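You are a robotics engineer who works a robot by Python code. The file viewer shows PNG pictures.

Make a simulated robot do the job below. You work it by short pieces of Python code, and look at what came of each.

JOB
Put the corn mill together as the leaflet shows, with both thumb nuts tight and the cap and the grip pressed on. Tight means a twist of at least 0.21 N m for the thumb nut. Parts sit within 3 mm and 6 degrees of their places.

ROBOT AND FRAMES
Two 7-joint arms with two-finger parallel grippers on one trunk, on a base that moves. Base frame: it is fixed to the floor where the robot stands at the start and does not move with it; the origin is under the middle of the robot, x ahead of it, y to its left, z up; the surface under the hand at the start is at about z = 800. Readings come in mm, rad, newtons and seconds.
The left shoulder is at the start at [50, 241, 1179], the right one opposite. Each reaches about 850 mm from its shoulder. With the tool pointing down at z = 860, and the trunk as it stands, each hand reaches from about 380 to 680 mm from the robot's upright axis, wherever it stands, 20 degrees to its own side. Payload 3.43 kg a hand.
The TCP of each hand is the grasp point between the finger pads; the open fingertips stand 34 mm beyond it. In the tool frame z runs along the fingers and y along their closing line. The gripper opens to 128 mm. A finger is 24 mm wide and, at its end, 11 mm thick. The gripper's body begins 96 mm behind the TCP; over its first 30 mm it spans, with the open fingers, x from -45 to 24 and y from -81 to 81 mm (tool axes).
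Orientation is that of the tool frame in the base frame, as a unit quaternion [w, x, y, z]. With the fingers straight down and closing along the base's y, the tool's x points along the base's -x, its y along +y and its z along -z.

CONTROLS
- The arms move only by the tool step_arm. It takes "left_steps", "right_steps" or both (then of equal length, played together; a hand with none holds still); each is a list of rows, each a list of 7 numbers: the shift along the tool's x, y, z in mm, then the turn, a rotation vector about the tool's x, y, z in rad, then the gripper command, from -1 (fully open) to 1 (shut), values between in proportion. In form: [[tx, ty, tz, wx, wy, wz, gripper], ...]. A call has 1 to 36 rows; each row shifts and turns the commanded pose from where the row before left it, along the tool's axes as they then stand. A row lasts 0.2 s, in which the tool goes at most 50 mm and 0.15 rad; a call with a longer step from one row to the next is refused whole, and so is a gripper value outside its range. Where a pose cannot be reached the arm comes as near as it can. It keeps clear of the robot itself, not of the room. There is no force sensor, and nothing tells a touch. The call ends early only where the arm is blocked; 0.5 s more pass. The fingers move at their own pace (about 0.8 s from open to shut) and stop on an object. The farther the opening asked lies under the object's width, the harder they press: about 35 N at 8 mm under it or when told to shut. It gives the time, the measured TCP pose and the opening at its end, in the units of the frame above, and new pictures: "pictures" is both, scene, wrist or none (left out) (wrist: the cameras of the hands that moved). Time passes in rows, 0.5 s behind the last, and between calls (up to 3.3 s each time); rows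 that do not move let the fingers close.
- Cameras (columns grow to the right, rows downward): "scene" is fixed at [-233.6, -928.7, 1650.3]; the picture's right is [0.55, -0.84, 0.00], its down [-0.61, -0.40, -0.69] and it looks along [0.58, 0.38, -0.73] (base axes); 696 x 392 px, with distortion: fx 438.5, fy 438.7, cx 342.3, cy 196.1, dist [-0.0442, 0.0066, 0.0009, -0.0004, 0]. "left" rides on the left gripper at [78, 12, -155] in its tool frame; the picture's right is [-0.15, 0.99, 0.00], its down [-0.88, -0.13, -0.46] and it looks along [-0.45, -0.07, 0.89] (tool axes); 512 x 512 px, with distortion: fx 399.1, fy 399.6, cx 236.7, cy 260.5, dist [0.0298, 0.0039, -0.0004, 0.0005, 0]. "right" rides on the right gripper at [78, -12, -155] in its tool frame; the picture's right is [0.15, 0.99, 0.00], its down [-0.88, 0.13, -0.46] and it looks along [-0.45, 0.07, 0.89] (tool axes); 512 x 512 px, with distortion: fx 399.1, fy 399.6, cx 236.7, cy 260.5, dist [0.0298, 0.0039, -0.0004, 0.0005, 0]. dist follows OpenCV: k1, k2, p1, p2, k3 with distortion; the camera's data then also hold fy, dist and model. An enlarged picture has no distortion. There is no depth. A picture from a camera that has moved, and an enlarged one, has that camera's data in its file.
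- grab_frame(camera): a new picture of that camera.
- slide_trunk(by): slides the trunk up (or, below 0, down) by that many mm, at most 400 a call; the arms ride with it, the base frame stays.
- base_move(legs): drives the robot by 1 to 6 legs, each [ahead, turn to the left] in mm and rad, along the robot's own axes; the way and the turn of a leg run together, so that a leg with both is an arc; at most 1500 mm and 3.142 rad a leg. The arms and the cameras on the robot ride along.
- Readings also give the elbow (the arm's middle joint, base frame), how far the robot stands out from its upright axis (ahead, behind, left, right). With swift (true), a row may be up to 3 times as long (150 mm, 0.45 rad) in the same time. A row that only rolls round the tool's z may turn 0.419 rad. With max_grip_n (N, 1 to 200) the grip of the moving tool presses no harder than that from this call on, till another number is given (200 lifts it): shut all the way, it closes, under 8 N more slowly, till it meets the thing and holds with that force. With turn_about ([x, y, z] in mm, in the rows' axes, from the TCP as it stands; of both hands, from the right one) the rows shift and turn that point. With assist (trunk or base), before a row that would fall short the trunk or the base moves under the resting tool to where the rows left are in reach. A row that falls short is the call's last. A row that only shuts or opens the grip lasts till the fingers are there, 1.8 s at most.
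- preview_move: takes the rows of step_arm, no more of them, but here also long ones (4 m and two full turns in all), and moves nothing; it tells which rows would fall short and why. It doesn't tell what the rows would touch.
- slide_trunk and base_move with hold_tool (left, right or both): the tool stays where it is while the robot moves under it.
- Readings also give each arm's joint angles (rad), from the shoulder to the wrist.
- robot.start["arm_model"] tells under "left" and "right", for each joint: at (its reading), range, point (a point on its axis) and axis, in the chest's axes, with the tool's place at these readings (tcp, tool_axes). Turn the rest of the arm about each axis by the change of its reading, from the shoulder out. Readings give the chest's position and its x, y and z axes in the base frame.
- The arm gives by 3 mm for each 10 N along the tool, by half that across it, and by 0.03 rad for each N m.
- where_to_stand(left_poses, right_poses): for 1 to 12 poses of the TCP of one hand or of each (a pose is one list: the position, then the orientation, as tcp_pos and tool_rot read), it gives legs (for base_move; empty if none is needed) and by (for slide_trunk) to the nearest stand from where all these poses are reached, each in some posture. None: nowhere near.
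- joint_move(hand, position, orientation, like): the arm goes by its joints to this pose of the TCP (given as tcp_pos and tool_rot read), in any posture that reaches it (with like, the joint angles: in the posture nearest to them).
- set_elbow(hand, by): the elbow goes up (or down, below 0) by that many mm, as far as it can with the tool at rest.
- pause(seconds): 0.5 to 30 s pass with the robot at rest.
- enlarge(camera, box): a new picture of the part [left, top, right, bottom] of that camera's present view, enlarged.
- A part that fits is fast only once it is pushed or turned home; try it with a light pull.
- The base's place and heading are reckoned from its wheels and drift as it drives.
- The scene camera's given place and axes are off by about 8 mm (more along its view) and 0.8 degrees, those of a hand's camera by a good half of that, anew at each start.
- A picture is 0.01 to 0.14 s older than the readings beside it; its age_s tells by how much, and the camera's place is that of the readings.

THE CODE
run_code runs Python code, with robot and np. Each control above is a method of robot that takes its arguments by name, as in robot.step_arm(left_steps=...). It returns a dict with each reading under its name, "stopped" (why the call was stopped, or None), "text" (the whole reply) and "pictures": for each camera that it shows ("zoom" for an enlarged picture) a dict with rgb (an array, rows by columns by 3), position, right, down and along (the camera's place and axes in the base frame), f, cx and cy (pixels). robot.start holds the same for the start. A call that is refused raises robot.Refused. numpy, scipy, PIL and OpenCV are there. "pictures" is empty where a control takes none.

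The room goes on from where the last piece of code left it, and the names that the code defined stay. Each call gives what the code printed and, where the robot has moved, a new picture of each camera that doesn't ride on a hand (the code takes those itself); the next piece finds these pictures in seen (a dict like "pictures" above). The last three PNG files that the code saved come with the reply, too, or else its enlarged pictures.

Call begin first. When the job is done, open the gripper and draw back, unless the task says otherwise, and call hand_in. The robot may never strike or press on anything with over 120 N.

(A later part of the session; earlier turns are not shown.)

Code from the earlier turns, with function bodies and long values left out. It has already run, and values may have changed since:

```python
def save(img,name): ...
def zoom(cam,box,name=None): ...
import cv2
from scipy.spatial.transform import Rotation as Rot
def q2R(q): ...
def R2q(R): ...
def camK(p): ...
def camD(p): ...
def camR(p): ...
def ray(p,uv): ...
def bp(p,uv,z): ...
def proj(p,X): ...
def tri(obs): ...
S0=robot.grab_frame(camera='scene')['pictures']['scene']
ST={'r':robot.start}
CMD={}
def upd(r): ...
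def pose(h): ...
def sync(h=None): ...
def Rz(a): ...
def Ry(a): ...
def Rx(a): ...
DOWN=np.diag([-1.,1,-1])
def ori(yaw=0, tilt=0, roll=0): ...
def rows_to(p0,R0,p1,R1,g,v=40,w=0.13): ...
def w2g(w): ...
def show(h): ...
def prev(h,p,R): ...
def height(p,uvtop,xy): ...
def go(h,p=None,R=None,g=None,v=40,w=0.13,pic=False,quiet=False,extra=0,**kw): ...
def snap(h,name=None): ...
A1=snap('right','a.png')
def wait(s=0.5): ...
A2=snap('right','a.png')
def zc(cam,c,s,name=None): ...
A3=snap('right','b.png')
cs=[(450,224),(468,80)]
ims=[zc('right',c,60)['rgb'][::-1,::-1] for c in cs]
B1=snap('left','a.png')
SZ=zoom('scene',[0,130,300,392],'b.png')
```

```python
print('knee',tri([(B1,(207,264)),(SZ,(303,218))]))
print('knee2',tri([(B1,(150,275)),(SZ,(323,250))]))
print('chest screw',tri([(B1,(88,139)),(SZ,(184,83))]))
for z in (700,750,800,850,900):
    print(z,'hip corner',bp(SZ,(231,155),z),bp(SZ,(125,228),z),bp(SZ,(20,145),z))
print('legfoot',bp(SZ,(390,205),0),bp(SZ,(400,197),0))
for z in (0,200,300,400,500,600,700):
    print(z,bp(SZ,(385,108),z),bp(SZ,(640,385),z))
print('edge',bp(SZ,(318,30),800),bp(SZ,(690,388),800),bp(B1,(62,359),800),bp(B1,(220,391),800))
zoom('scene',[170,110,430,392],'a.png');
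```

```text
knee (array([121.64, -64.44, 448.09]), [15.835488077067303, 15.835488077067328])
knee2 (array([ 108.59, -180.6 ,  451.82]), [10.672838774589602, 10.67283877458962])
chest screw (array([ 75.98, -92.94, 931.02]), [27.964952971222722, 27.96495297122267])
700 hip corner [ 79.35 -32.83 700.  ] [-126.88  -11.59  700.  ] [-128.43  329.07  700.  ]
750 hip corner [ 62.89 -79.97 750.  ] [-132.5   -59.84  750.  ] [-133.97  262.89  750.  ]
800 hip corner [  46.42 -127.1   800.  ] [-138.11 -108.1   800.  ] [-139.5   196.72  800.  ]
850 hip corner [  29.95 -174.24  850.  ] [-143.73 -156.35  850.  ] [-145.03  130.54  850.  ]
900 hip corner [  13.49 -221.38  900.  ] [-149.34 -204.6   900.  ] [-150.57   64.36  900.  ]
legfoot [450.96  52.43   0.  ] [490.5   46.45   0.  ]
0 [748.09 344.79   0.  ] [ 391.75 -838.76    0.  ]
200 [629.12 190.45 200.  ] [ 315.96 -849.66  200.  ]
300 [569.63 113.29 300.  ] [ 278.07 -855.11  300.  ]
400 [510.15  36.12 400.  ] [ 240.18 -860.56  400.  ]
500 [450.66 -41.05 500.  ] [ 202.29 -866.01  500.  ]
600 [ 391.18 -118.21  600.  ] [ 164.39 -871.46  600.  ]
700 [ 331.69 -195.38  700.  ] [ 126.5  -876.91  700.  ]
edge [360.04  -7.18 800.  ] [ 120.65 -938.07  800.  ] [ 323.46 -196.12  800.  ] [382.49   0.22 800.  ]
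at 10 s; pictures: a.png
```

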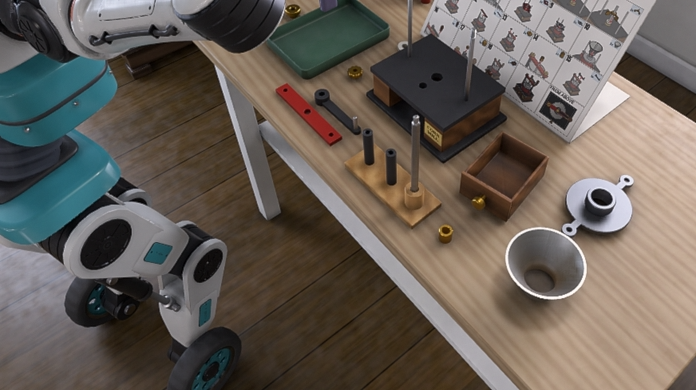

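```python
r=go('left',[330,200,1130],ori(0,0))
for h,p,y,t in [('right',[290,-240,835],0,0),('right',[290,-140,835],0,0),('right',[290,-140,835],-90,0),('right',[330,-140,835],0,0),('left',[290,50,835],0,0),('left',[290,50,835],-90,0),('left',[330,50,835],0,0),('left',[290,360,835],0,0),('left',[800,320,835],0,45),('left',[770,430,825],0,40),('left',[740,140,825],0,35),('right',[490,-100,1130],0,0),('left',[490,-100,1130],0,0)]:
    r=prev(h,p,ori(y,t)); print(h,p,y,t,r['text'])
```

```text
left tcp [ 330.2  201.  1130.6] err [0.2 1.  0.6] roterr(deg) [-0.23  0.    0.34] w 127.8 q [2.157, 0.904, -1.567, 2.098, -1.014, 1.775, -1.883]
right [290, -240, 835] 0 0 every row is in reach
right [290, -140, 835] 0 0 right hand would fall short: row 8 (row 8: joint 1, 2 at its end (1 is at the shoulder); short by 29.0 mm and 0.017 rad; another posture of the arm reaches the last pose; with assist the robot looks for a place from which the rows are in reach)
right [290, -140, 835] -90 0 right hand would fall short: row 9 (row 9: joint 1, 2 at its end (1 is at the shoulder); short by 29.0 mm and 0.087 rad; another posture of the arm reaches the last pose; with assist the robot looks for a place from which the rows are in reach)
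right [330, -140, 835] 0 0 right hand would fall short: row 8 (row 8: joint 1, 2 at its end (1 is at the shoulder); short by 30.0 mm and 0.017 rad; another posture of the arm reaches the last pose; with assist the robot looks for a place from which the rows are in reach)
left [290, 50, 835] 0 0 every row is in reach
left [290, 50, 835] -90 0 every row is in reach
left [330, 50, 835] 0 0 every row is in reach
left [290, 360, 835] 0 0 every row is in reach
left [800, 320, 835] 0 45 left hand would fall short: row 12 (row 12: joint 7 at its end (1 is at the shoulder); short by 8.0 mm and 0.017 rad; the last pose is in reach with the trunk moved by -50.0 mm; with assist the robot looks for a place from which the rows are in reach)
left [770, 430, 825] 0 40 left hand would fall short: row 12 (row 12: joint 7 at its end (1 is at the shoulder); short by 49.0 mm and 0.052 rad; the last pose is in reach with the trunk moved by -50.0 mm; with assist the robot looks for a place from which the rows are in reach)
left [740, 140, 825] 0 35 every row is in reach
right [490, -100, 1130] 0 0 right hand would fall short: row 6, 7 (row 6: joint 2 at its end (1 is at the shoulder); short by 16.0 mm and 0.017 rad; another posture of the arm reaches the last pose; with assist the robot looks for a place from which the rows are in reach)
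left [490, -100, 1130] 0 0 every row is in reach
at 12 s; pictures: scene
```

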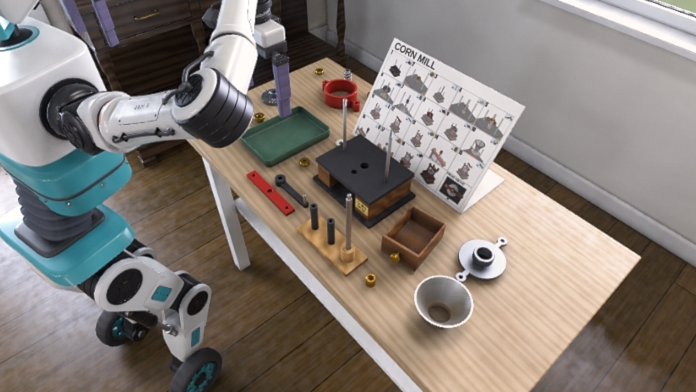

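```python
AM=robot.start['arm_model']
def fk(h,q,full=False):
    m=AM[h]; R=np.eye(3); t=np.zeros(3); pts=[]; axs=[]
    for i in range(7):
        a=np.array(m['axis'][i],float); a/=np.linalg.norm(a); p=np.array(m['point'][i],float)
        pts.append(R@p+t); axs.append(R@a)
        Ri=Rot.from_rotvec(a*(q[i]-m['at'][i])).as_matrix()
        t=R@(p-Ri@p)+t; R=R@Ri
    P=R@np.array(m['tcp'])+t; RT=R@np.array(m['tool_axes']).T
    return (P,RT,np.array(pts),np.array(axs)) if full else (P,RT)
def chest():
    r=ST['r']; return np.array(r['chest position'],float), np.array(r['chest axes'],float).T
from scipy.optimize import least_squares
def ik(h,p,R,q0,cp=None,cR=None,wq=0.5,margin=0.05):
    if cp is None: cp,cR=chest()
    pl=cR.T@(np.array(p,float)-cp); Rl=cR.T@R
    rg=np.array(AM[h]['range']); lo=rg[:,0]+margin; hi=rg[:,1]-margin
    q0=np.clip(q0,lo+1e-3,hi-1e-3)
    def f(q):
        P,RT=fk(h,q); return np.r_[P-pl,200*Rot.from_matrix(RT@Rl.T).as_rotvec(),wq*(q-q0)]
    s=least_squares(f,q0,bounds=(lo,hi)); e=np.linalg.norm(s.fun[:6])
    return s.x,e
for h in ('left','right'):
    P,RT,pts,_=fk(h,ST['r'][h+'_joint angles'],True); print(P+chest()[0],pose(h)[0],pts[3]+chest()[0],ST['r'][h+'_elbow'])
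ql=np.array(ST['r']['left_joint angles'])
import itertools
for s in itertools.product([1,-1],repeat=4):
    q=ql*np.array([1,1,s[0],1,s[1],s[2],s[3]]); P,RT,pts,_=fk('right',q,True)
    if abs(P[0]-330)<20 and abs(P[1]+200)<20: print(s,P,pts[3],RT.round(2).tolist())
```

```text
[ 329.87  199.39 1130.27] [ 330.2  201.  1130.6] [ 222.96  471.89 1294.01] [220.0, 472.2, 1295.7]
[ 329.71 -381.01 1149.21] [ 330.1 -381.  1148.4] [  80.82 -525.78 1300.95] [83.4, -528.1, 1300.2]
(1, 1, 1, 1) [ 329.76 -199.91  -48.89] [ 222.86 -472.29  114.88] [[-1.0, 0.0, -0.0], [0.0, 1.0, 0.0], [0.0, 0.0, -1.0]]
(1, 1, 1, -1) [ 329.62 -199.85  -48.89] [ 222.86 -472.29  114.88] [[0.81, -0.59, -0.0], [-0.59, -0.81, 0.0], [-0.0, -0.0, -1.0]]
at 12 s; pictures: none, as the robot has not moved
```

```python
H,e=tri([(A1,(196,219)),(A2,(221,22)),(A3,(342,20))]);print('hole',H,e)
RL,e=tri([(A1,(274,302)),(A2,(316,172)),(A3,(480,174))]);print('rodL',RL,e)
RR,e=tri([(A1,(78,277)),(A2,(73,133)),(A3,(234,136))]);print('rodR',RR,e)
yaw=np.degrees(np.arctan2(*(RL-RR)[1::-1]))-90; print(yaw,np.linalg.norm(RL-RR))
S1=seen['scene']
Rm=Rz(-15.5)
P0={}
for n,uv,z in [('nut1',(305,161),810),('nut2',(319,71),810),('worm',(347,72),840),('ring',(340,89),840),('burr',(275,94),820),('bush',(261,116),820),('drawer',(414,231),845),('hopper',(444,301),870),('upper',(484,254),825),('spacer',(370,277),820),('shaftbase',(348,247),840),('bar',(270,192),808),('hole',(364,166),880),('sweeper',(214,127),820),('grip',(224,101),840),('cap',(368,94),812),('leafL',(352,136),800),('leafR',(461,214),800),('edge',(207,170),800),('tube1',(314,205),875),('tube2',(331,219),875),('crank',(280,178),815)]:
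    P0[n]=Rm.T@(bp(S0,uv,z)-bp(S0,(364,166),880)); print(n,P0[n][:2])
print('cap',Rm.T@(tri([(A1,(355,396)),(A3,(450,224))])[0]-H))
print('washer',Rm.T@(tri([(A1,(317,265)),(A3,(468,80))])[0]-H))
```

```text
hole [ 480.07 -538.02  885.61] [4.235640759845803, 1.6605478559630695, 2.604848314150609]
rodL [ 500.53 -462.09 1049.74] [2.749521263104421, 1.172374402925644, 1.6007348163872226]
rodR [ 459.17 -614.23 1045.74] [2.807640173763535, 1.0564087840821574, 1.8972890215092915]
-15.207863912344138 157.71464659779295
nut1 [-58.32 180.71]
nut2 [281.39 534.81]
worm [319.58 424.58]
ring [230.4  359.53]
burr [ 66.65 504.98]
bush [-38.48 432.35]
drawer [ -38.99 -215.52]
hopper [-144.8  -389.42]
upper [  46.25 -360.04]
spacer [-192.9  -228.05]
shaftbase [-184.57 -144.94]
bar [-203.57  146.59]
hole [0. 0.]
sweeper [-179.39  481.62]
grip [-96.04 555.41]
cap [310.39 306.69]
leafL [127.47 185.35]
leafR [ 125.41 -236.7 ]
edge [-285.04  344.45]
tube1 [-180.35  -17.61]
tube2 [-178.19  -78.01]
crank [-155.65  166.41]
cap [319.13 298.97 -78.23]
washer [ 74.5  173.51 -70.5 ]
at 12 s; pictures: none, as the robot has not moved
```

```python
print(Rm.T@(bp(A1,(462,1),800)-H),Rm.T@(bp(A1,(511,11),800)-H))
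r=upd(robot.base_move(legs=[[0,np.radians(-102.5)],[300,0]])); print(r['text']); sync()
cp,cR=chest()
r=upd(robot.joint_move(hand='right',position=list(map(float,cp+cR@np.array([330,-230,-40.]))),orientation=R2q(cR@DOWN),like=[float(x) for x in ql])); print(r['text']); sync()
```

```text
[-252.31  257.78  -85.61] [-249.77  313.76  -85.61]
time: 17.8
left_tcp_pos: [72.5, -659.9, 1130.7]
left_tool_rot: [-0.002, 0.773, 0.634, 0.002]
left_width: 127.8
left_joint angles: [2.155, 0.899, -1.566, 2.093, -1.014, 1.78, -1.887]
left_elbow: [358.2, -608.6, 1294.8]
right_tcp_pos: [-497.5, -544.4, 1147.4]
right_tool_rot: [-0.003, 0.855, 0.518, 0.0]
right_width: 128.0
right_joint angles: [-0.115, 1.95, 0.585, 1.955, -1.037, 1.824, -2.272]
right_elbow: [-590.3, -271.9, 1299.7]
trunk travel left (down, up): [-351.0, 50.0]
robot x, y, heading: [-59.9, -296.8, -1.768]
stands out: [380.0, 280.0, 530.0, 596.0]
chest position: [-58.4, -295.7, 1179.3]
chest axes: [[-0.1974, -0.9803, -0.0021], [0.9803, -0.1974, 0.0], [-0.0004, -0.0021, 1.0]]
time: 22.9
left_tcp_pos: [72.4, -658.6, 1130.6]
left_tool_rot: [0.0, 0.774, 0.633, 0.001]
left_width: 127.8
left_joint angles: [2.152, 0.899, -1.56, 2.094, -1.016, 1.784, -1.885]
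left_elbow: [358.3, -609.7, 1294.6]
right_tcp_pos: [-348.8, -573.9, 1139.3]
right_tool_rot: [-0.003, 0.775, 0.632, 0.0]
right_width: 128.0
right_joint angles: [2.272, 0.976, -1.682, 2.082, -0.993, 1.789, -1.993]
right_elbow: [-572.0, -390.4, 1298.8]
trunk travel left (down, up): [-351.0, 50.0]
robot x, y, heading: [-59.9, -296.5, -1.768]
stands out: [377.0, 280.0, 530.0, 548.0]
chest position: [-58.8, -294.1, 1179.6]
chest axes: [[-0.1974, -0.9803, 0.0], [0.9803, -0.1974, -0.0002], [0.0002, 0.0, 1.0]]
at 23 s; pictures: scene
```

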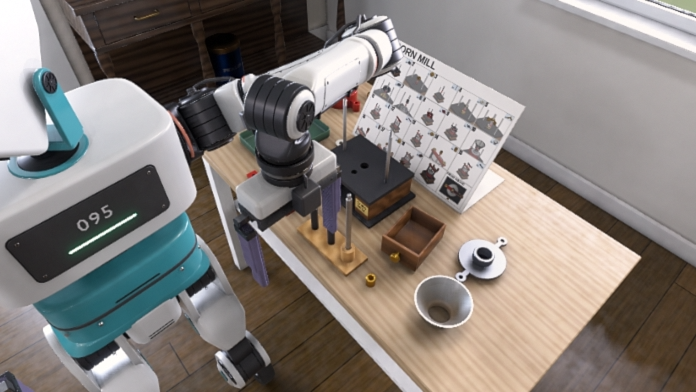

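```python
r=upd(robot.base_move(legs=[[0,np.radians(-15.4)+1.768],[108,0]])); print(r['text']); sync()
```

```text
time: 28.0
left_tcp_pos: [415.7, -226.6, 1130.6]
left_tool_rot: [-0.001, 0.143, 0.99, 0.001]
left_width: 127.8
left_joint angles: [2.15, 0.899, -1.56, 2.094, -1.016, 1.784, -1.885]
left_elbow: [392.3, 65.3, 1294.4]
right_tcp_pos: [294.8, -638.5, 1137.5]
right_tool_rot: [-0.002, 0.144, 0.99, -0.001]
right_width: 128.0
right_joint angles: [2.271, 0.976, -1.681, 2.082, -0.993, 1.789, -1.993]
right_elbow: [92.5, -847.9, 1298.2]
trunk travel left (down, up): [-350.0, 51.0]
robot x, y, heading: [40.0, -327.2, -0.288]
stands out: [378.0, 280.0, 530.0, 548.0]
chest position: [42.2, -325.7, 1179.4]
chest axes: [[0.9589, -0.2838, -0.0005], [0.2838, 0.9589, 0.0], [0.0005, -0.0001, 1.0]]
at 28 s; pictures: scene
```

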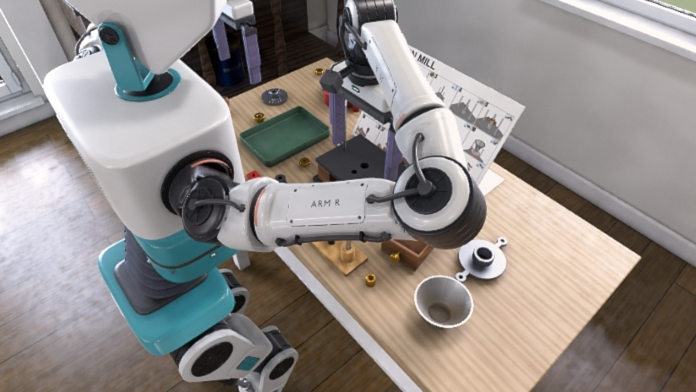

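```python
YAW0=-15.4; ORG=np.array([480.,-538,0])
def T(U,V,z): return ORG+Rz(YAW0)@np.array([U,V,z],float)
def Ti(p): return Rz(YAW0).T@(np.array(p,float)-ORG)
def O(yaw=0,tilt=0,roll=0): return ori(YAW0+yaw,tilt,roll)
def ok(h,p,R):
    t=prev(h,p,R)['text']; return t.startswith('every row'),t
CAL={'left':[],'right':[]}
def tour(h,L):
    for (U,V,z,y,t,ro) in L:
        g,tx=ok(h,T(U,V,z),O(y,t,ro))
        if not g: print('skip',(U,V,z,y,t,ro),tx[:150]); continue
        go(h,T(U,V,z),O(y,t,ro),quiet=True); wait(.5)
        p=snap(h); p['cmd']=CMD[h]; CAL[h].append(p)
        print((U,V,z,y,t,ro),p['tool'][0]-CMD[h][0],np.degrees(Rot.from_matrix(p['tool'][1]@CMD[h][1].T).as_rotvec()))
def sheet(L,name,n=4,s=384):
    ims=[cv2.resize(p['rgb'] if isinstance(p,dict) else p,(s,s),interpolation=cv2.INTER_AREA) for p in L]
    while len(ims)%n: ims.append(np.zeros_like(ims[0]))
    save(np.vstack([np.hstack(ims[i:i+n]) for i in range(0,len(ims),n)]),name)
tour('left',[(-60,340,1100,0,0,0),(-60,340,1000,0,0,0),(-40,380,1000,-40,0,0),(0,380,1000,-80,0,0),(0,360,1000,-50,20,0),(20,360,1000,-10,25,0),(-20,330,1000,30,20,0),(-40,330,1000,60,0,0),(-20,350,1000,20,-20,0),(-20,350,1000,0,0,22),(-20,350,1000,0,0,-22),(-100,420,960,0,-10,0),(60,400,960,0,10,0),(-40,260,1120,-45,10,0),(-100,200,1140,-20,0,0),(-60,100,1150,-20,-10,0)])
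sheet(CAL['left'],'a.png')
```

```text
(-60, 340, 1100, 0, 0, 0) [ 0.36 -0.13 -0.3 ] [ 0.1  -0.13 -0.11]
(-60, 340, 1000, 0, 0, 0) [-1.14 -0.53  0.8 ] [ 0.1  -0.13 -0.11]
(-40, 380, 1000, -40, 0, 0) [ 1.25 -0.38 -1.1 ] [ 0.05 -0.15 -0.14]
skip (0, 380, 1000, -80, 0, 0) left hand would fall short: row 1, 2, 3, 4, 5 (row 1: joint 7 at its end (1 is at the shoulder); short by 8.0 mm and 0.14 rad; another posture of the 
skip (0, 360, 1000, -50, 20, 0) left hand would fall short: row 1, 2, 3 (row 1: joint 7 at its end (1 is at the shoulder); short by 13.0 mm and 0.122 rad; another posture of the arm 
(20, 360, 1000, -10, 25, 0) [ 1.12 -0.06  0.5 ] [-0.1   0.14 -0.2 ]
(-20, 330, 1000, 30, 20, 0) [ 0.15 -0.16  1.  ] [ 0.16 -0.06 -0.22]
(-40, 330, 1000, 60, 0, 0) [ 0.33 -0.67  0.4 ] [ 0.02  0.26 -0.19]
(-20, 350, 1000, 20, -20, 0) [0.14 0.06 0.6 ] [-0.18 -0.06 -0.38]
(-20, 350, 1000, 0, 0, 22) [ 0.34 -0.04  0.9 ] [-0.13  0.   -0.17]
(-20, 350, 1000, 0, 0, -22) [ 0.04  0.86 -1.  ] [-0.03 -0.32 -0.11]
(-100, 420, 960, 0, -10, 0) [0.78 1.02 0.1 ] [-0.1  -0.03 -0.17]
(60, 400, 960, 0, 10, 0) [ 0.03 -1.   -0.3 ] [ 0.06 -0.2  -0.05]
(-40, 260, 1120, -45, 10, 0) [1.72 0.81 1.4 ] [-0.18  0.14 -0.26]
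(-100, 200, 1140, -20, 0, 0) [0.7  0.23 0.5 ] [-0.14 -0.07  0.02]
(-60, 100, 1150, -20, -10, 0) [ 0.19 -0.64 -1.7 ] [-0.2  -0.06 -0.  ]
at 55 s; pictures: scene, a.png
```

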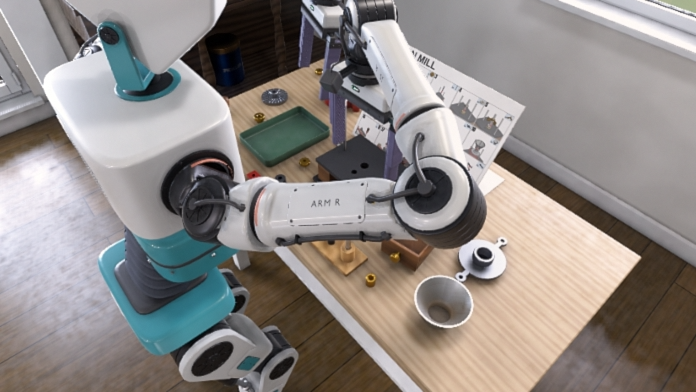

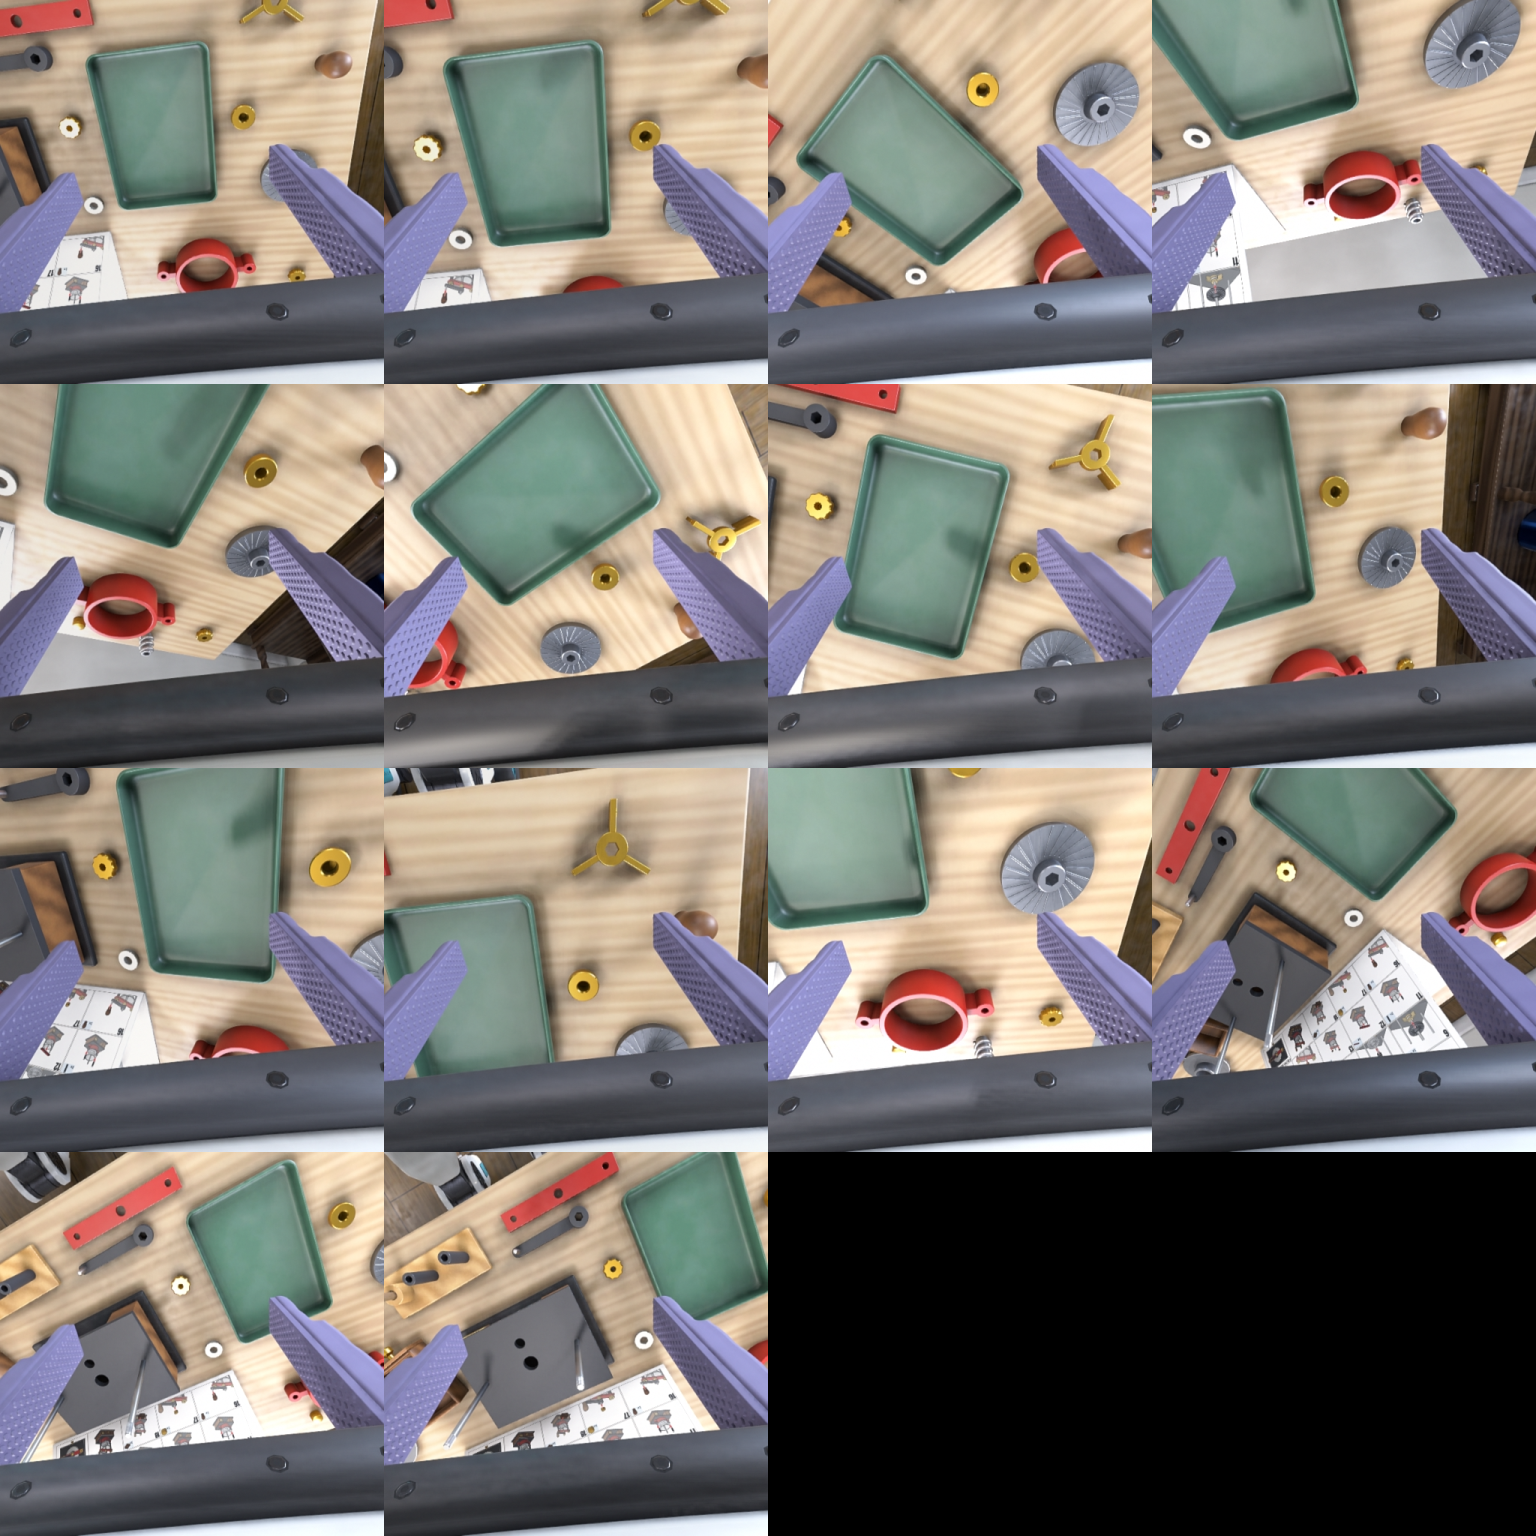

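```python
tour('left',[(0,60,1150,0,25,0),(20,80,1150,-35,30,0),(20,100,1150,-45,10,10),(0,20,1150,25,25,0),(0,-20,1160,50,20,0),(60,40,1160,0,5,0),(0,60,1140,-10,45,0),(0,100,1160,0,25,-20),(0,-20,1160,0,25,20),(-40,150,1130,-30,35,-15)])
go('left',T(-100,330,1130),O(0,0))
tour('right',[(0,-60,1150,0,25,0),(20,-80,1150,35,30,0),(20,-100,1150,45,10,-10),(0,-20,1150,-25,25,0),(0,20,1160,-50,20,0),(60,-40,1160,0,5,0),(0,-60,1140,10,45,0),(0,-100,1160,0,25,20),(0,20,1160,0,25,-20),(-40,-150,1130,30,35,15),(-60,-100,1150,20,-10,0),(-100,-100,1150,-20,0,0),(-80,-300,1100,0,0,0),(-40,-340,1020,30,0,0),(-40,-340,1020,-40,0,0),(0,-340,1000,40,25,0),(-100,-330,1020,0,-15,0)])
sheet(CAL['right'],'a.png',n=5,s=300)
```

```text
(0, 60, 1150, 0, 25, 0) [0.77 1.15 0.9 ] [-0.23 -0.26 -0.18]
(20, 80, 1150, -35, 30, 0) [-1.43 -0.12  0.6 ] [-0.04  0.01 -0.24]
(20, 100, 1150, -45, 10, 10) [-0.54  1.2   0.7 ] [-0.24  0.1  -0.1 ]
(0, 20, 1150, 25, 25, 0) [-0.61 -0.18  0.6 ] [-0.1  -0.04 -0.11]
skip (0, -20, 1160, 50, 20, 0) left hand would fall short: row 2, 3 (row 2: the arm would meet the robot's body; short by 5.0 mm and 0.052 rad; no clear posture reaches the last pos
(60, 40, 1160, 0, 5, 0) [-0.87  0.27  0.4 ] [ 0.    0.14 -0.02]
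(0, 60, 1140, -10, 45, 0) [-0.33  0.05 -0.6 ] [-0.11 -0.06 -0.03]
(0, 100, 1160, 0, 25, -20) [ 0.34 -0.91  1.1 ] [-0.16 -0.06 -0.14]
skip (0, -20, 1160, 0, 25, 20) left hand would fall short: row 5 (row 5: the arm would meet the robot's body; short by 24.0 mm and 0.14 rad; no clear posture reaches the last pose f
(-40, 150, 1130, -30, 35, -15) [ 0.23 -0.04  0.  ] [-0.08 -0.27 -0.19]
left tcp [ 471.2 -192.5 1131.1] err [-0.02  0.79  1.1 ] roterr(deg) [-0.37 -0.18 -0.  ] w 127.8 q [2.334, 0.958, -1.857, 1.955, -1.045, 1.73, -2.147]
(0, -60, 1150, 0, 25, 0) [1.33 0.05 0.8 ] [-0.02  0.18  0.2 ]
(20, -80, 1150, 35, 30, 0) [ 1.96 -1.16  1.3 ] [ 0.07 -0.2  -0.17]
(20, -100, 1150, 45, 10, -10) [ 1.77 -0.48  0.2 ] [-0.03 -0.1   0.22]
(0, -20, 1150, -25, 25, 0) [ 0.31 -0.22  0.2 ] [-0.03  0.16  0.24]
(0, 20, 1160, -50, 20, 0) [0.69 0.32 0.  ] [-0.26 -0.05  0.37]
(60, -40, 1160, 0, 5, 0) [1.88 0.1  0.1 ] [-0.01  0.03 -0.02]
(0, -60, 1140, 10, 45, 0) [ 0.63  0.75 -0.3 ] [-0.09 -0.11 -0.1 ]
(0, -100, 1160, 0, 25, 20) [-0.04 -0.39 -0.2 ] [ 0.03 -0.13  0.06]
(0, 20, 1160, 0, 25, -20) [ 1.49  0.82 -0.2 ] [-0.25 -0.07 -0.27]
(-40, -150, 1130, 30, 35, 15) [0.9  1.19 0.8 ] [-0.3   0.04  0.04]
(-60, -100, 1150, 20, -10, 0) [1.   0.88 0.5 ] [-0.29 -0.14 -0.09]
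(-100, -100, 1150, -20, 0, 0) [ 0.57 -0.35  0.3 ] [-0.07 -0.22  0.02]
(-80, -300, 1100, 0, 0, 0) [-1.81 -1.52  1.3 ] [-0.34  0.05 -0.11]
skip (-40, -340, 1020, 30, 0, 0) right hand would fall short: row 3, 4 (row 3: joint 7 at its end (1 is at the shoulder); short by 11.0 mm and 0.052 rad; another posture of the arm re
(-40, -340, 1020, -40, 0, 0) [-0.05  1.97  1.2 ] [-0.05  0.15 -0.29]
skip (0, -340, 1000, 40, 25, 0) right hand would fall short: row 7, 8, 9, 10 (row 7: joint 7 at its end (1 is at the shoulder); short by 2.0 mm and 0.052 rad; another posture of the 
(-100, -330, 1020, 0, -15, 0) [0.94 0.3  0.7 ] [-0.29 -0.01  0.03]
at 105 s; pictures: scene, a.png
```

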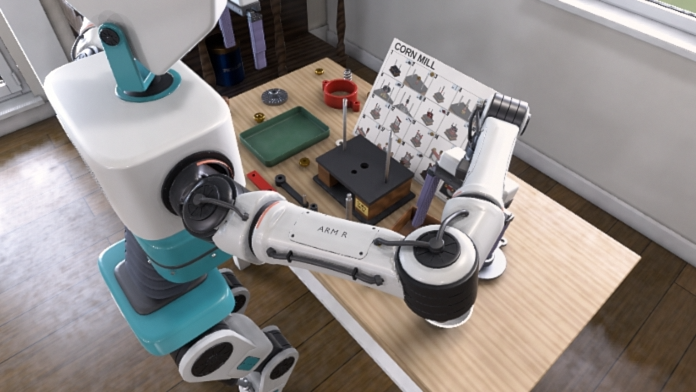

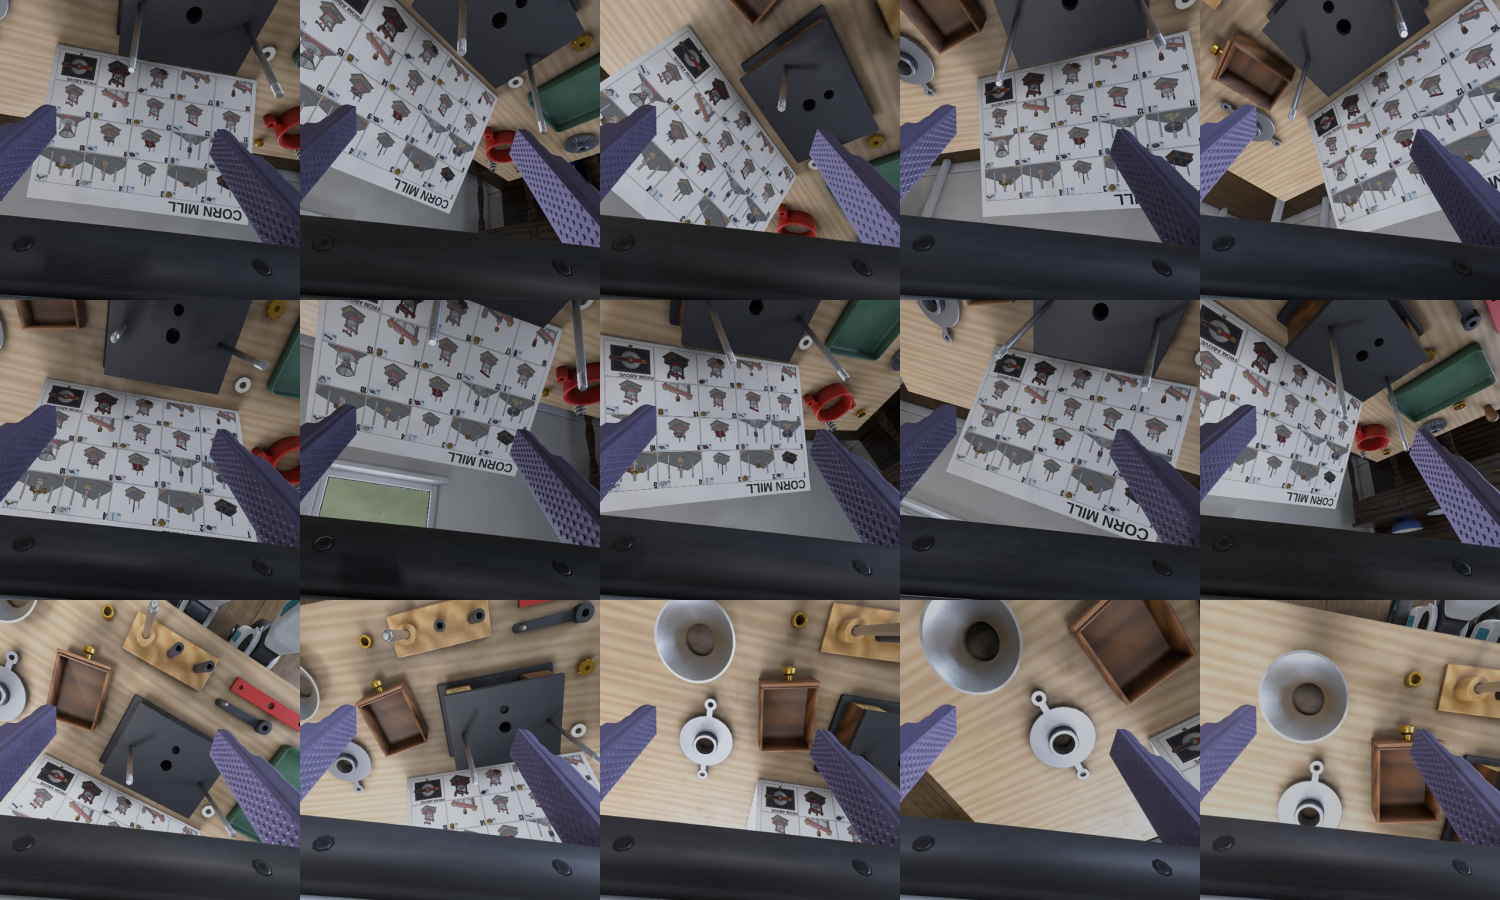

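```python
MOUNT={}
for h in CAL:
    Rs=Rot.from_matrix([p['tool'][1].T@camR(p) for p in CAL[h]]); ts=np.array([p['tool'][1].T@(p['position']-p['tool'][0]) for p in CAL[h]])
    MOUNT[h]=(ts.mean(0),Rs.mean().as_matrix()); print(h,ts.mean(0),ts.std(0),np.degrees((Rs*Rs.mean().inv()).magnitude()).max()); print(MOUNT[h][1].round(4).tolist())
MASK={}
m=np.full((512,512),255,np.uint8)
for poly in ([(0,410),(512,355),(512,512),(0,512)],[(0,290),(80,222),(105,225),(118,270),(30,420),(0,420)],[(352,188),(385,186),(512,275),(512,380),(445,380),(352,245)]): cv2.fillPoly(m,[np.array(poly)],0)
MASK['left']=m
m=np.full((512,512),255,np.uint8)
for poly in ([(0,360),(512,412),(512,512),(0,512)],[(0,205),(75,172),(102,178),(102,235),(0,350)],[(365,215),(392,215),(512,300),(512,425),(445,425),(353,265)]): cv2.fillPoly(m,[np.array(poly)],0)
MASK['right']=m
sift=cv2.SIFT_create(contrastThreshold=0.015,enable_precise_upscale=True)
views=CAL['left']+CAL['right']
for p in views:
    g=cv2.cvtColor(p['rgb'],cv2.COLOR_RGB2GRAY)
    k,d=sift.detectAndCompute(g,MASK[p['h']])
    ok_=[i for i,x in enumerate(k) if x.size<12]
    p['kp']=np.array([k[i].pt for i in ok_]); d=d[ok_]; d=np.sqrt(d/d.sum(1,keepdims=True)); p['des']=d.astype(np.float32); p['rays']=ray(p,p['kp'])
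par={}
def find(a):
    while par.setdefault(a,a)!=a: par[a]=par[par[a]]; a=par[a]
    return a
nm=0
for i,j in itertools.combinations(range(len(views)),2):
    a,b=views[i],views[j]
    D=2-2*a['des']@b['des'].T
    base=b['position']-a['position']
    if np.linalg.norm(base)<20: continue
    n=np.cross(a['rays'],base); n/=np.linalg.norm(n,axis=1)[:,None]
    E=np.abs(n@b['rays'].T)
    D2=np.where(E<0.05,D,4)
    o=np.argsort(D2,axis=1)[:,:2]; ar=np.arange(len(o))
    good=(D2[ar,o[:,0]]<0.5*D2[ar,o[:,1]])&(D2[ar,o[:,0]]<0.15)&(np.argmin(D2,axis=0)[o[:,0]]==ar)
    ia=ar[good]; ib=o[good,0]
    if len(ia)<15: continue
    na=cv2.undistortPoints(a['kp'][ia].reshape(-1,1,2),camK(a),camD(a)); nb=cv2.undistortPoints(b['kp'][ib].reshape(-1,1,2),camK(b),camD(b))
    Em,mk=cv2.findEssentialMat(na,nb,np.eye(3),cv2.RANSAC,0.999,0.7/400)
    if mk is None or mk.sum()<12: continue
    for x,y in zip(ia[mk.ravel()>0],ib[mk.ravel()>0]): par[find((i,x))]=find((j,y)); nm+=1
tr={}
for k in list(par): tr.setdefault(find(k),[]).append(k)
tracks=[];X0=[]
for t in tr.values():
    if len(t)<3 or len({i for i,_ in t})<len(t): continue
    X,e=tri([(views[i],views[i]['kp'][k]) for i,k in t])
    if max(e)<14 and 780<X[2]<1150: tracks.append(t);X0.append(X)
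X0=np.array(X0); print(nm,len(tracks)); print(np.bincount([i for t in tracks for i,_ in t],minlength=len(views)))
```

```text
left [  77.53   10.61 -154.57] [0.81 1.04 0.57] 0.2371783191276588
[[-0.1463, -0.8808, -0.4504], [0.9892, -0.1304, -0.0663], [-0.0003, -0.4552, 0.8904]]
right [  77.95  -10.52 -156.44] [0.66 0.79 0.8 ] 0.23294830030192581
[[0.1459, -0.8806, -0.4509], [0.9893, 0.1299, 0.0663], [0.0002, -0.4557, 0.8901]]
37466 1275
[117  68  39  78  49  52  21  46  93   8  50 222 125  87 472 446 360 400 339 464 460 325 424 395 314 387 347 325 348 392 406 279 129 140 105  25  15]
at 105 s; pictures: none, as the robot has not moved
```

```python
from scipy.sparse import lil_matrix
cnt=np.bincount([i for t in tracks for i,_ in t],minlength=len(views))
vi=np.array([i for t in tracks for i,_ in t]); ti=np.array([n for n,t in enumerate(tracks) for _ in t])
obs=np.array([cv2.undistortPoints(views[i]['kp'][k].reshape(1,1,2),camK(views[i]),camD(views[i])).ravel() for t in tracks for i,k in t])
NV=len(views); hv=np.array([0 if p['h']=='left' else 1 for p in views]); HS=['left','right']
def tool_from_cam(p):
    t,Rm_=MOUNT[p['h']]; R=camR(p)@Rm_.T; return p['position']-R@t,R
def BA(prior,X0,sp=0.7,sr=0.0025,keep=None,iters=12):
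    # Gauss-Newton with Schur complement; unknown: free camera poses, 2 mounts, points
    Pp=np.array([x[0] for x in prior]); Rp=np.array([x[1] for x in prior])
    mt=[MOUNT[h][0].copy() for h in HS]; mR=[MOUNT[h][1].copy() for h in HS]
    C=np.array([Pp[i]+Rp[i]@mt[hv[i]] for i in range(NV)]); RC=np.array([Rp[i]@mR[hv[i]] for i in range(NV)]); X=X0.copy()
    sk=lambda v:np.array([[0,-v[2],v[1]],[v[2],0,-v[0]],[-v[1],v[0],0]])
    for it in range(iters):
        d=X[ti]-C[vi]; Xc=np.einsum('nji,nj->ni',RC[vi],d); r=(Xc[:,:2]/Xc[:,2:]-obs)*400
        e=np.linalg.norm(r,axis=1); s=max(0.3,5/(1+it)**2); w=1/(1+(e/s)**2)/0.25**2
        Jp=np.zeros((len(r),2,3)); Jp[:,0,0]=Jp[:,1,1]=400/Xc[:,2]; Jp[:,:,2]=-400*Xc[:,:2]/Xc[:,2:]**2
        JX=np.einsum('nab,ncb->nac',Jp,RC[vi]); Jr=np.cross(JX,d[:,None,:]); Jc=np.concatenate([-JX,Jr],2)
        n=6*NV+12; A=np.zeros((n,n)); b=np.zeros(n)
        Hpp=np.tile(np.eye(3)*1e-6,(len(X),1,1)); gp=np.zeros((len(X),3)); W=np.zeros((len(X),n,3))
        np.add.at(Hpp,ti,np.einsum('n,nab,nac->nbc',w,JX,JX)); np.add.at(gp,ti,np.einsum('n,nab,na->nb',w,JX,r))
        Wn=np.einsum('n,nab,nac->nbc',w,Jc,JX)
        for i in range(NV):
            m=vi==i; sl=slice(6*i,6*i+6)
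            A[sl,sl]+=np.einsum('n,nab,nac->bc',w[m],Jc[m],Jc[m]); b[sl]+=np.einsum('n,nab,na->b',w[m],Jc[m],r[m]); W[ti[m],sl]=Wn[m]
        res=[]
        for i in range(NV):
            k=hv[i]; Rt=RC[i]@mR[k].T; lev=Rt@mt[k]; rp=C[i]-lev-Pp[i]; rr=Rot.from_matrix(Rt@Rp[i].T).as_rotvec(); res.append(np.r_[rp,rr])
            J=np.zeros((6,n)); o=6*NV+6*k
            J[:3,6*i:6*i+3]=np.eye(3); J[:3,6*i+3:6*i+6]=sk(lev); J[:3,o:o+3]=-Rt; J[:3,o+3:o+6]=-sk(lev)@Rt
            J[3:,6*i+3:6*i+6]=np.eye(3); J[3:,o+3:o+6]=-Rt
            ww=np.r_[[sp**-2]*3,[sr**-2]*3]; A+=J.T@(ww[:,None]*J); b+=J.T@(ww*res[-1])
        Hi=np.linalg.inv(Hpp); WH=np.einsum('pna,pab->pnb',W,Hi)
        S=A-WH.transpose(1,0,2).reshape(n,-1)@W.transpose(1,0,2).reshape(n,-1).T; bs=b-np.einsum('pna,pa->n',WH,gp)
        dx=-np.linalg.solve(S,bs); X+=-np.einsum('pab,pb->pa',Hi,gp+np.einsum('pna,n->pa',W,dx))
        for i in range(NV): C[i]+=dx[6*i:6*i+3]; RC[i]=Rot.from_rotvec(dx[6*i+3:6*i+6]).as_matrix()@RC[i]
        for k in range(2): o=6*NV+6*k; mt[k]=mt[k]+dx[o:o+3]; mR[k]=Rot.from_rotvec(dx[o+3:o+6]).as_matrix()@mR[k]
    res=np.array(res); g=cnt>100; sd=np.sqrt(np.diag(np.linalg.inv(S)))[6*NV:]
    print('median px',np.median(e),'pose res std',res[g,:3].std(0),np.degrees(res[g,3:].std(0)))
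    for k,h in enumerate(HS): print(h,mt[k],np.degrees(Rot.from_matrix(mR[k]@MOUNT[h][1].T).as_rotvec()),'sd',sd[6*k:6*k+3],np.degrees(sd[6*k+3:6*k+6]))
    return dict(mt=mt,mR=mR,C=C,RC=RC,X=X,res=res,e=e)
pri={'cam':[tool_from_cam(p) for p in views],'tool':[p['tool'] for p in views],'cmd':[p['cmd'] for p in views]}
def avgp(L): return np.mean([x[0] for x in L],0),Rot.from_matrix([x[1] for x in L]).mean().as_matrix()
pri['avg']=[avgp([pri[k][i] for k in ('cam','tool','cmd')]) for i in range(NV)]
SOL={}
for k in pri: print(k); SOL[k]=BA(pri[k],X0)
```

```text
cam
median px 0.1664138142736185 pose res std [0.44 0.49 0.63] [0.05 0.05 0.05]
left [  77.8    14.84 -153.49] [ 0.01  0.21 -0.35] sd [0.37 0.36 0.46] [0.05 0.06 0.05]
right [  70.48   -8.88 -146.43] [-0.17  0.24  0.05] sd [0.4  0.43 0.49] [0.05 0.06 0.06]
tool
median px 0.1652623289975129 pose res std [0.5  0.41 0.47] [0.05 0.07 0.07]
left [  77.77   14.9  -152.92] [-0.01  0.2  -0.35] sd [0.37 0.36 0.46] [0.05 0.06 0.05]
right [  70.56   -8.95 -145.8 ] [-0.18  0.22  0.05] sd [0.39 0.43 0.49] [0.05 0.06 0.06]
cmd
median px 0.16622831253621928 pose res std [0.38 0.48 0.48] [0.1  0.1  0.13]
left [  78.3    14.78 -153.02] [-0.01  0.14 -0.24] sd [0.37 0.36 0.46] [0.05 0.06 0.05]
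right [  70.25   -9.32 -145.47] [-0.19  0.19 -0.02] sd [0.39 0.43 0.49] [0.05 0.06 0.06]
avg
median px 0.16567835565992484 pose res std [0.26 0.26 0.37] [0.04 0.05 0.05]
left [  77.97   14.86 -153.15] [-0.    0.18 -0.31] sd [0.37 0.36 0.46] [0.05 0.06 0.05]
right [  70.44   -9.05 -145.9 ] [-0.18  0.22  0.02] sd [0.39 0.43 0.49] [0.05 0.06 0.06]
at 105 s; pictures: none, as the robot has not moved
```

```python
s=SOL['avg']; MC={h:(s['mt'][k],s['mR'][k]) for k,h in enumerate(HS)}
for i,p in enumerate(views):
    p['position']=s['C'][i]; p['right'],p['down'],p['along']=s['RC'][i].T
def est(h,p=None,usecmd=True):
    L=[pose(h)]
    if p is not None: L.append(tool_from_cam(p))
    m=avgp(L)
    if usecmd and np.linalg.norm(m[0]-CMD[h][0])<2.5: L.append(CMD[h])
    return avgp(L)
def fix(p,h,usecmd=True):
    p['h']=h; P,R=est(h,p,usecmd); p['tool']=(P,R)
    p['position']=P+R@MC[h][0]; p['right'],p['down'],p['along']=(R@MC[h][1]).T
    return p
def snap(h,name=None,usecmd=True):
    p=fix(robot.grab_frame(camera=h)['pictures'][h],h,usecmd)
    if name: save(p['rgb'],name)
    return p
def zc(cam,c,s,name=None,usecmd=True):
    s=int(s); W,H_=(696,392) if cam=='scene' else (512,512)
    sy=s if cam!='scene' else int(round(s*392/696))
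    x0=min(max(int(round(c[0]-s/2)),0),W-s); y0=min(max(int(round(c[1]-sy/2)),0),H_-sy)
    p=zoom(cam,[x0,y0,x0+s,y0+sy],name)
    return fix(p,cam,usecmd) if cam!='scene' else p
for i in range(2):
    p=robot.grab_frame(camera='right'); print(p.keys(),p['pictures']['right']['position'],p['pictures']['right']['along'])
p=zoom('right',[50,150,150,250]); print({k:v for k,v in p.items() if k!='rgb'})
def mark(p,X,col=(0,255,0),img=None,r=4):
    img=p['rgb'].copy() if img is None else img
    for uv in np.atleast_2d(proj(p,np.array(X,float).reshape(-1,3))):
        u,v=int(round(uv[0])),int(round(uv[1])); cv2.line(img,(u-r,v),(u+r,v),col,1); cv2.line(img,(u,v-r),(u,v+r),col,1)
    return img
ims=[]
for h,cs in (('left',[(95,250),(372,215)]),('right',[(85,205),(375,240)])):
    for c in cs:
        p=zc(h,c,90); P,R=p['tool']
        ims.append(mark(p,[P+R@np.array([x,y,34]) for x in (-12,0,12) for y in (-75,-64,64,75)]))
save(np.vstack([np.hstack(ims[:2]),np.hstack(ims[2:])]),'a.png')
```

```text
dict_keys(['stopped', 'text', 'taken', 'pictures']) [ 259.8 -828.9 1191.4] [ 0.22  0.   -0.98]
dict_keys(['stopped', 'text', 'taken', 'pictures']) [ 259.8 -828.9 1191.4] [ 0.22  0.   -0.98]
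{'position': array([ 259.8, -828.9, 1191.4]), 'right': array([0.13, 0.99, 0.03]), 'down': array([ 0.97, -0.13,  0.21]), 'along': array([ 0.22,  0.  , -0.98]), 'f': 2053.4, 'cx': 955.7, 'cy': 565.3, 'age_s': 0.055}
at 105 s; pictures: a.png
```

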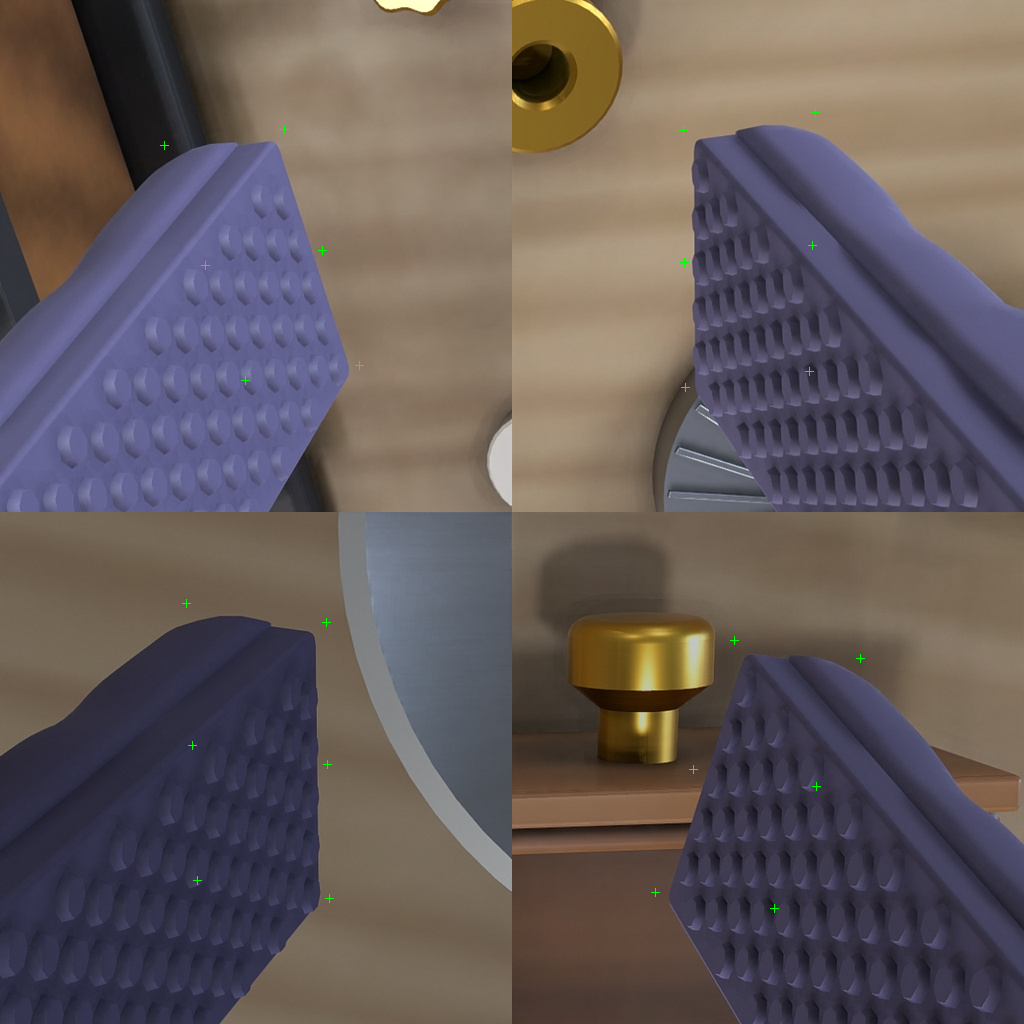

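```python
from scipy.ndimage import map_coordinates, gaussian_filter
def ortho(p,c,z,size=80,n=512,grid=10):
    # top view, table frame: U up, V to the left; c=(U,V)
    a=(np.arange(n)-(n-1)/2)*size/n
    UU,VV=np.meshgrid(c[0]-a,c[1]-a,indexing='ij')
    X=np.stack([UU,VV,np.full_like(UU,z)],-1).reshape(-1,3)@Rz(YAW0).T+ORG
    Xc=(X-p['position'])@camR(p); xn=Xc[:,:2]/Xc[:,2:]; k=camD(p); r2=(xn**2).sum(1); f=1+k[0]*r2+k[1]*r2*r2
    xd=xn[:,0]*f+2*k[2]*xn[:,0]*xn[:,1]+k[3]*(r2+2*xn[:,0]**2); yd=xn[:,1]*f+k[2]*(r2+2*xn[:,1]**2)+2*k[3]*xn[:,0]*xn[:,1]
    K=camK(p); img=cv2.remap(p['rgb'],(xd*K[0,0]+K[0,2]).reshape(n,n).astype(np.float32),(yd*K[1,1]+K[1,2]).reshape(n,n).astype(np.float32),cv2.INTER_CUBIC)
    if grid:
        ov=img.copy()
        for ax in (0,1):
            for g in np.arange(np.ceil((c[ax]-size/2)/grid)*grid,c[ax]+size/2,grid):
                i=int(round((c[ax]-g)*n/size+(n-1)/2))
                if ax==0: cv2.line(ov,(0,i),(n,i),(0,255,255),1); cv2.putText(img,'%d'%g,(2,i-2),0,.4,(0,255,255),1); cv2.putText(ov,'%d'%g,(2,i-2),0,.4,(0,255,255),1)
                else: cv2.line(ov,(i,0),(i,n),(0,255,255),1); cv2.putText(img,'%d'%g,(i+2,n-4),0,.4,(0,255,255),1); cv2.putText(ov,'%d'%g,(i+2,n-4),0,.4,(0,255,255),1)
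        img=cv2.addWeighted(img,.7,ov,.3,0)
    return img
def circ(c,r,n=72,a0=0,a1=360):
    a=np.radians(np.linspace(a0,a1,n,endpoint=False)); return np.array(c,float)+np.c_[r*np.cos(a),r*np.sin(a),0*a]@Rz(YAW0).T
def drawc(p,c,r,img=None,col=(0,255,0),n=48):
    img=p['rgb'].copy() if img is None else img
    for u,v in proj(p,circ(c,r,n)): cv2.circle(img,(int(round(u*16)),int(round(v*16))),14,col,-1,cv2.LINE_AA,4)
    return img
def fitc(ps,c,r,fixz=False,fixr=False,search=(2.0,1.0,0.5,0.3),sign=0,arc=(0,360),verbose=True):
    # horizontal circle from edges; c in base frame; search widths in mm; sign>0: brighter outside
    x=np.r_[c,r].astype(float); N=90
    for sw in search:
        D=[]
        for p in ps:
            if 'sm' not in p: p['sm']=cv2.GaussianBlur(p['rgb'].astype(np.float32),(0,0),1.0)
            t=np.linspace(-sw,sw,41); P=np.array([proj(p,circ(x[:3],x[3]+dt,N,*arc)) for dt in t])
            I=np.stack([map_coordinates(p['sm'][...,k],[P[...,1],P[...,0]],order=1,mode='nearest') for k in range(3)],-1)
            G=np.gradient(I,axis=0); G=np.linalg.norm(G,axis=-1) if sign==0 else np.maximum(sign*G.sum(-1),0)
            G=G*np.exp(-0.3*(t/sw)**2)[:,None]
            k=G[1:-1].argmax(0)+1; s=G[k,np.arange(N)]; uv=P[k,np.arange(N)]
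            m=(s>0.3*np.median(s))&(k>1)&(k<39)&(uv>1).all(1)&(uv[:,0]<p['rgb'].shape[1]-2)&(uv[:,1]<p['rgb'].shape[0]-2)
            if m.sum(): D.append((p['position'],ray(p,uv[m])))
        free=[0,1]+([] if fixz else [2])+([] if fixr else [3])
        def f(y):
            xx=x.copy(); xx[free]=y
            return np.concatenate([np.linalg.norm((o+d*((xx[2]-o[2])/d[:,2])[:,None])[:,:2]-xx[:2],axis=1)-xx[3] for o,d in D])
        s=least_squares(f,x[free],loss='cauchy',f_scale=sw/5); x[free]=s.x
    if verbose: print('circle',Ti(x[:3]),'r %.2f'%x[3],'mad %.3f n %d'%(np.median(np.abs(s.fun)),len(s.fun)))
    return x[:3],x[3]
def grid_(ims,name,n=2):
    ims=list(ims)
    while len(ims)%n: ims.append(np.zeros_like(ims[0]))
    save(np.vstack([np.hstack(ims[i:i+n]) for i in range(0,len(ims),n)]),name)
def look(h,X,mm=60,usecmd=True):
    p=snap(h,usecmd=usecmd); uv=proj(p,X); d=(np.array(X)-p['position'])@p['along']
    return zc(h,uv,int(np.clip(mm*400/d,40,500)),usecmd=usecmd)
X=np.array([Ti(x) for x in SOL['avg']['X']]); m=(X[:,2]<806); print(np.sort(X[m,2]))
grid_([ortho(views[12],(280,420),810,400,700,20),ortho(views[4],(280,420),810,400,700,20)],'a.png')
grid_([ortho(views[0],(0,380),805,500,700,20),ortho(views[15],(-30,130),805,500,700,20)],'b.png')
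```

```text
[777.3  779.35 782.01 785.86 786.55 787.98 789.14 790.16 790.94 791.42 793.8  793.99 794.39 794.5  794.57 794.73 795.47 796.34 796.41 796.76 796.98
 797.08 797.4  797.55 797.56 797.67 797.7  797.94 797.94 797.99 798.06 798.07 798.12 798.19 798.23 798.31 798.33 798.42 798.66 798.72 798.81 798.83
 798.87 799.13 799.15 799.2  799.31 799.38 799.46 799.47 799.48 799.55 799.66 799.67 799.67 799.72 799.77 799.8  799.84 799.85 799.86 799.96 800.06
 800.11 800.14 800.2  800.29 800.47 800.54 800.56 800.58 800.64 800.72 800.81 800.85 800.89 800.91 800.94 800.97 800.98 801.07 801.11 801.13 801.25
 801.26 801.26 801.3  801.48 801.66 801.67 801.77 801.81 801.87 801.94 801.95 801.98 802.   802.02 802.05 802.12 802.14 802.25 802.3  802.35 802.37
 802.39 802.44 802.46 802.5  802.61 802.74 802.74 802.81 802.85 802.89 803.02 803.08 803.11 803.11 803.15 803.52 803.64 803.64 803.72 803.78 803.8
 803.86 803.89 803.92 804.25 804.27 804.33 804.39 804.49 804.5  804.53 804.61 804.64 804.75 804.76 804.99 805.14 805.5  805.59 805.93]
at 105 s; pictures: a.png, b.png
```

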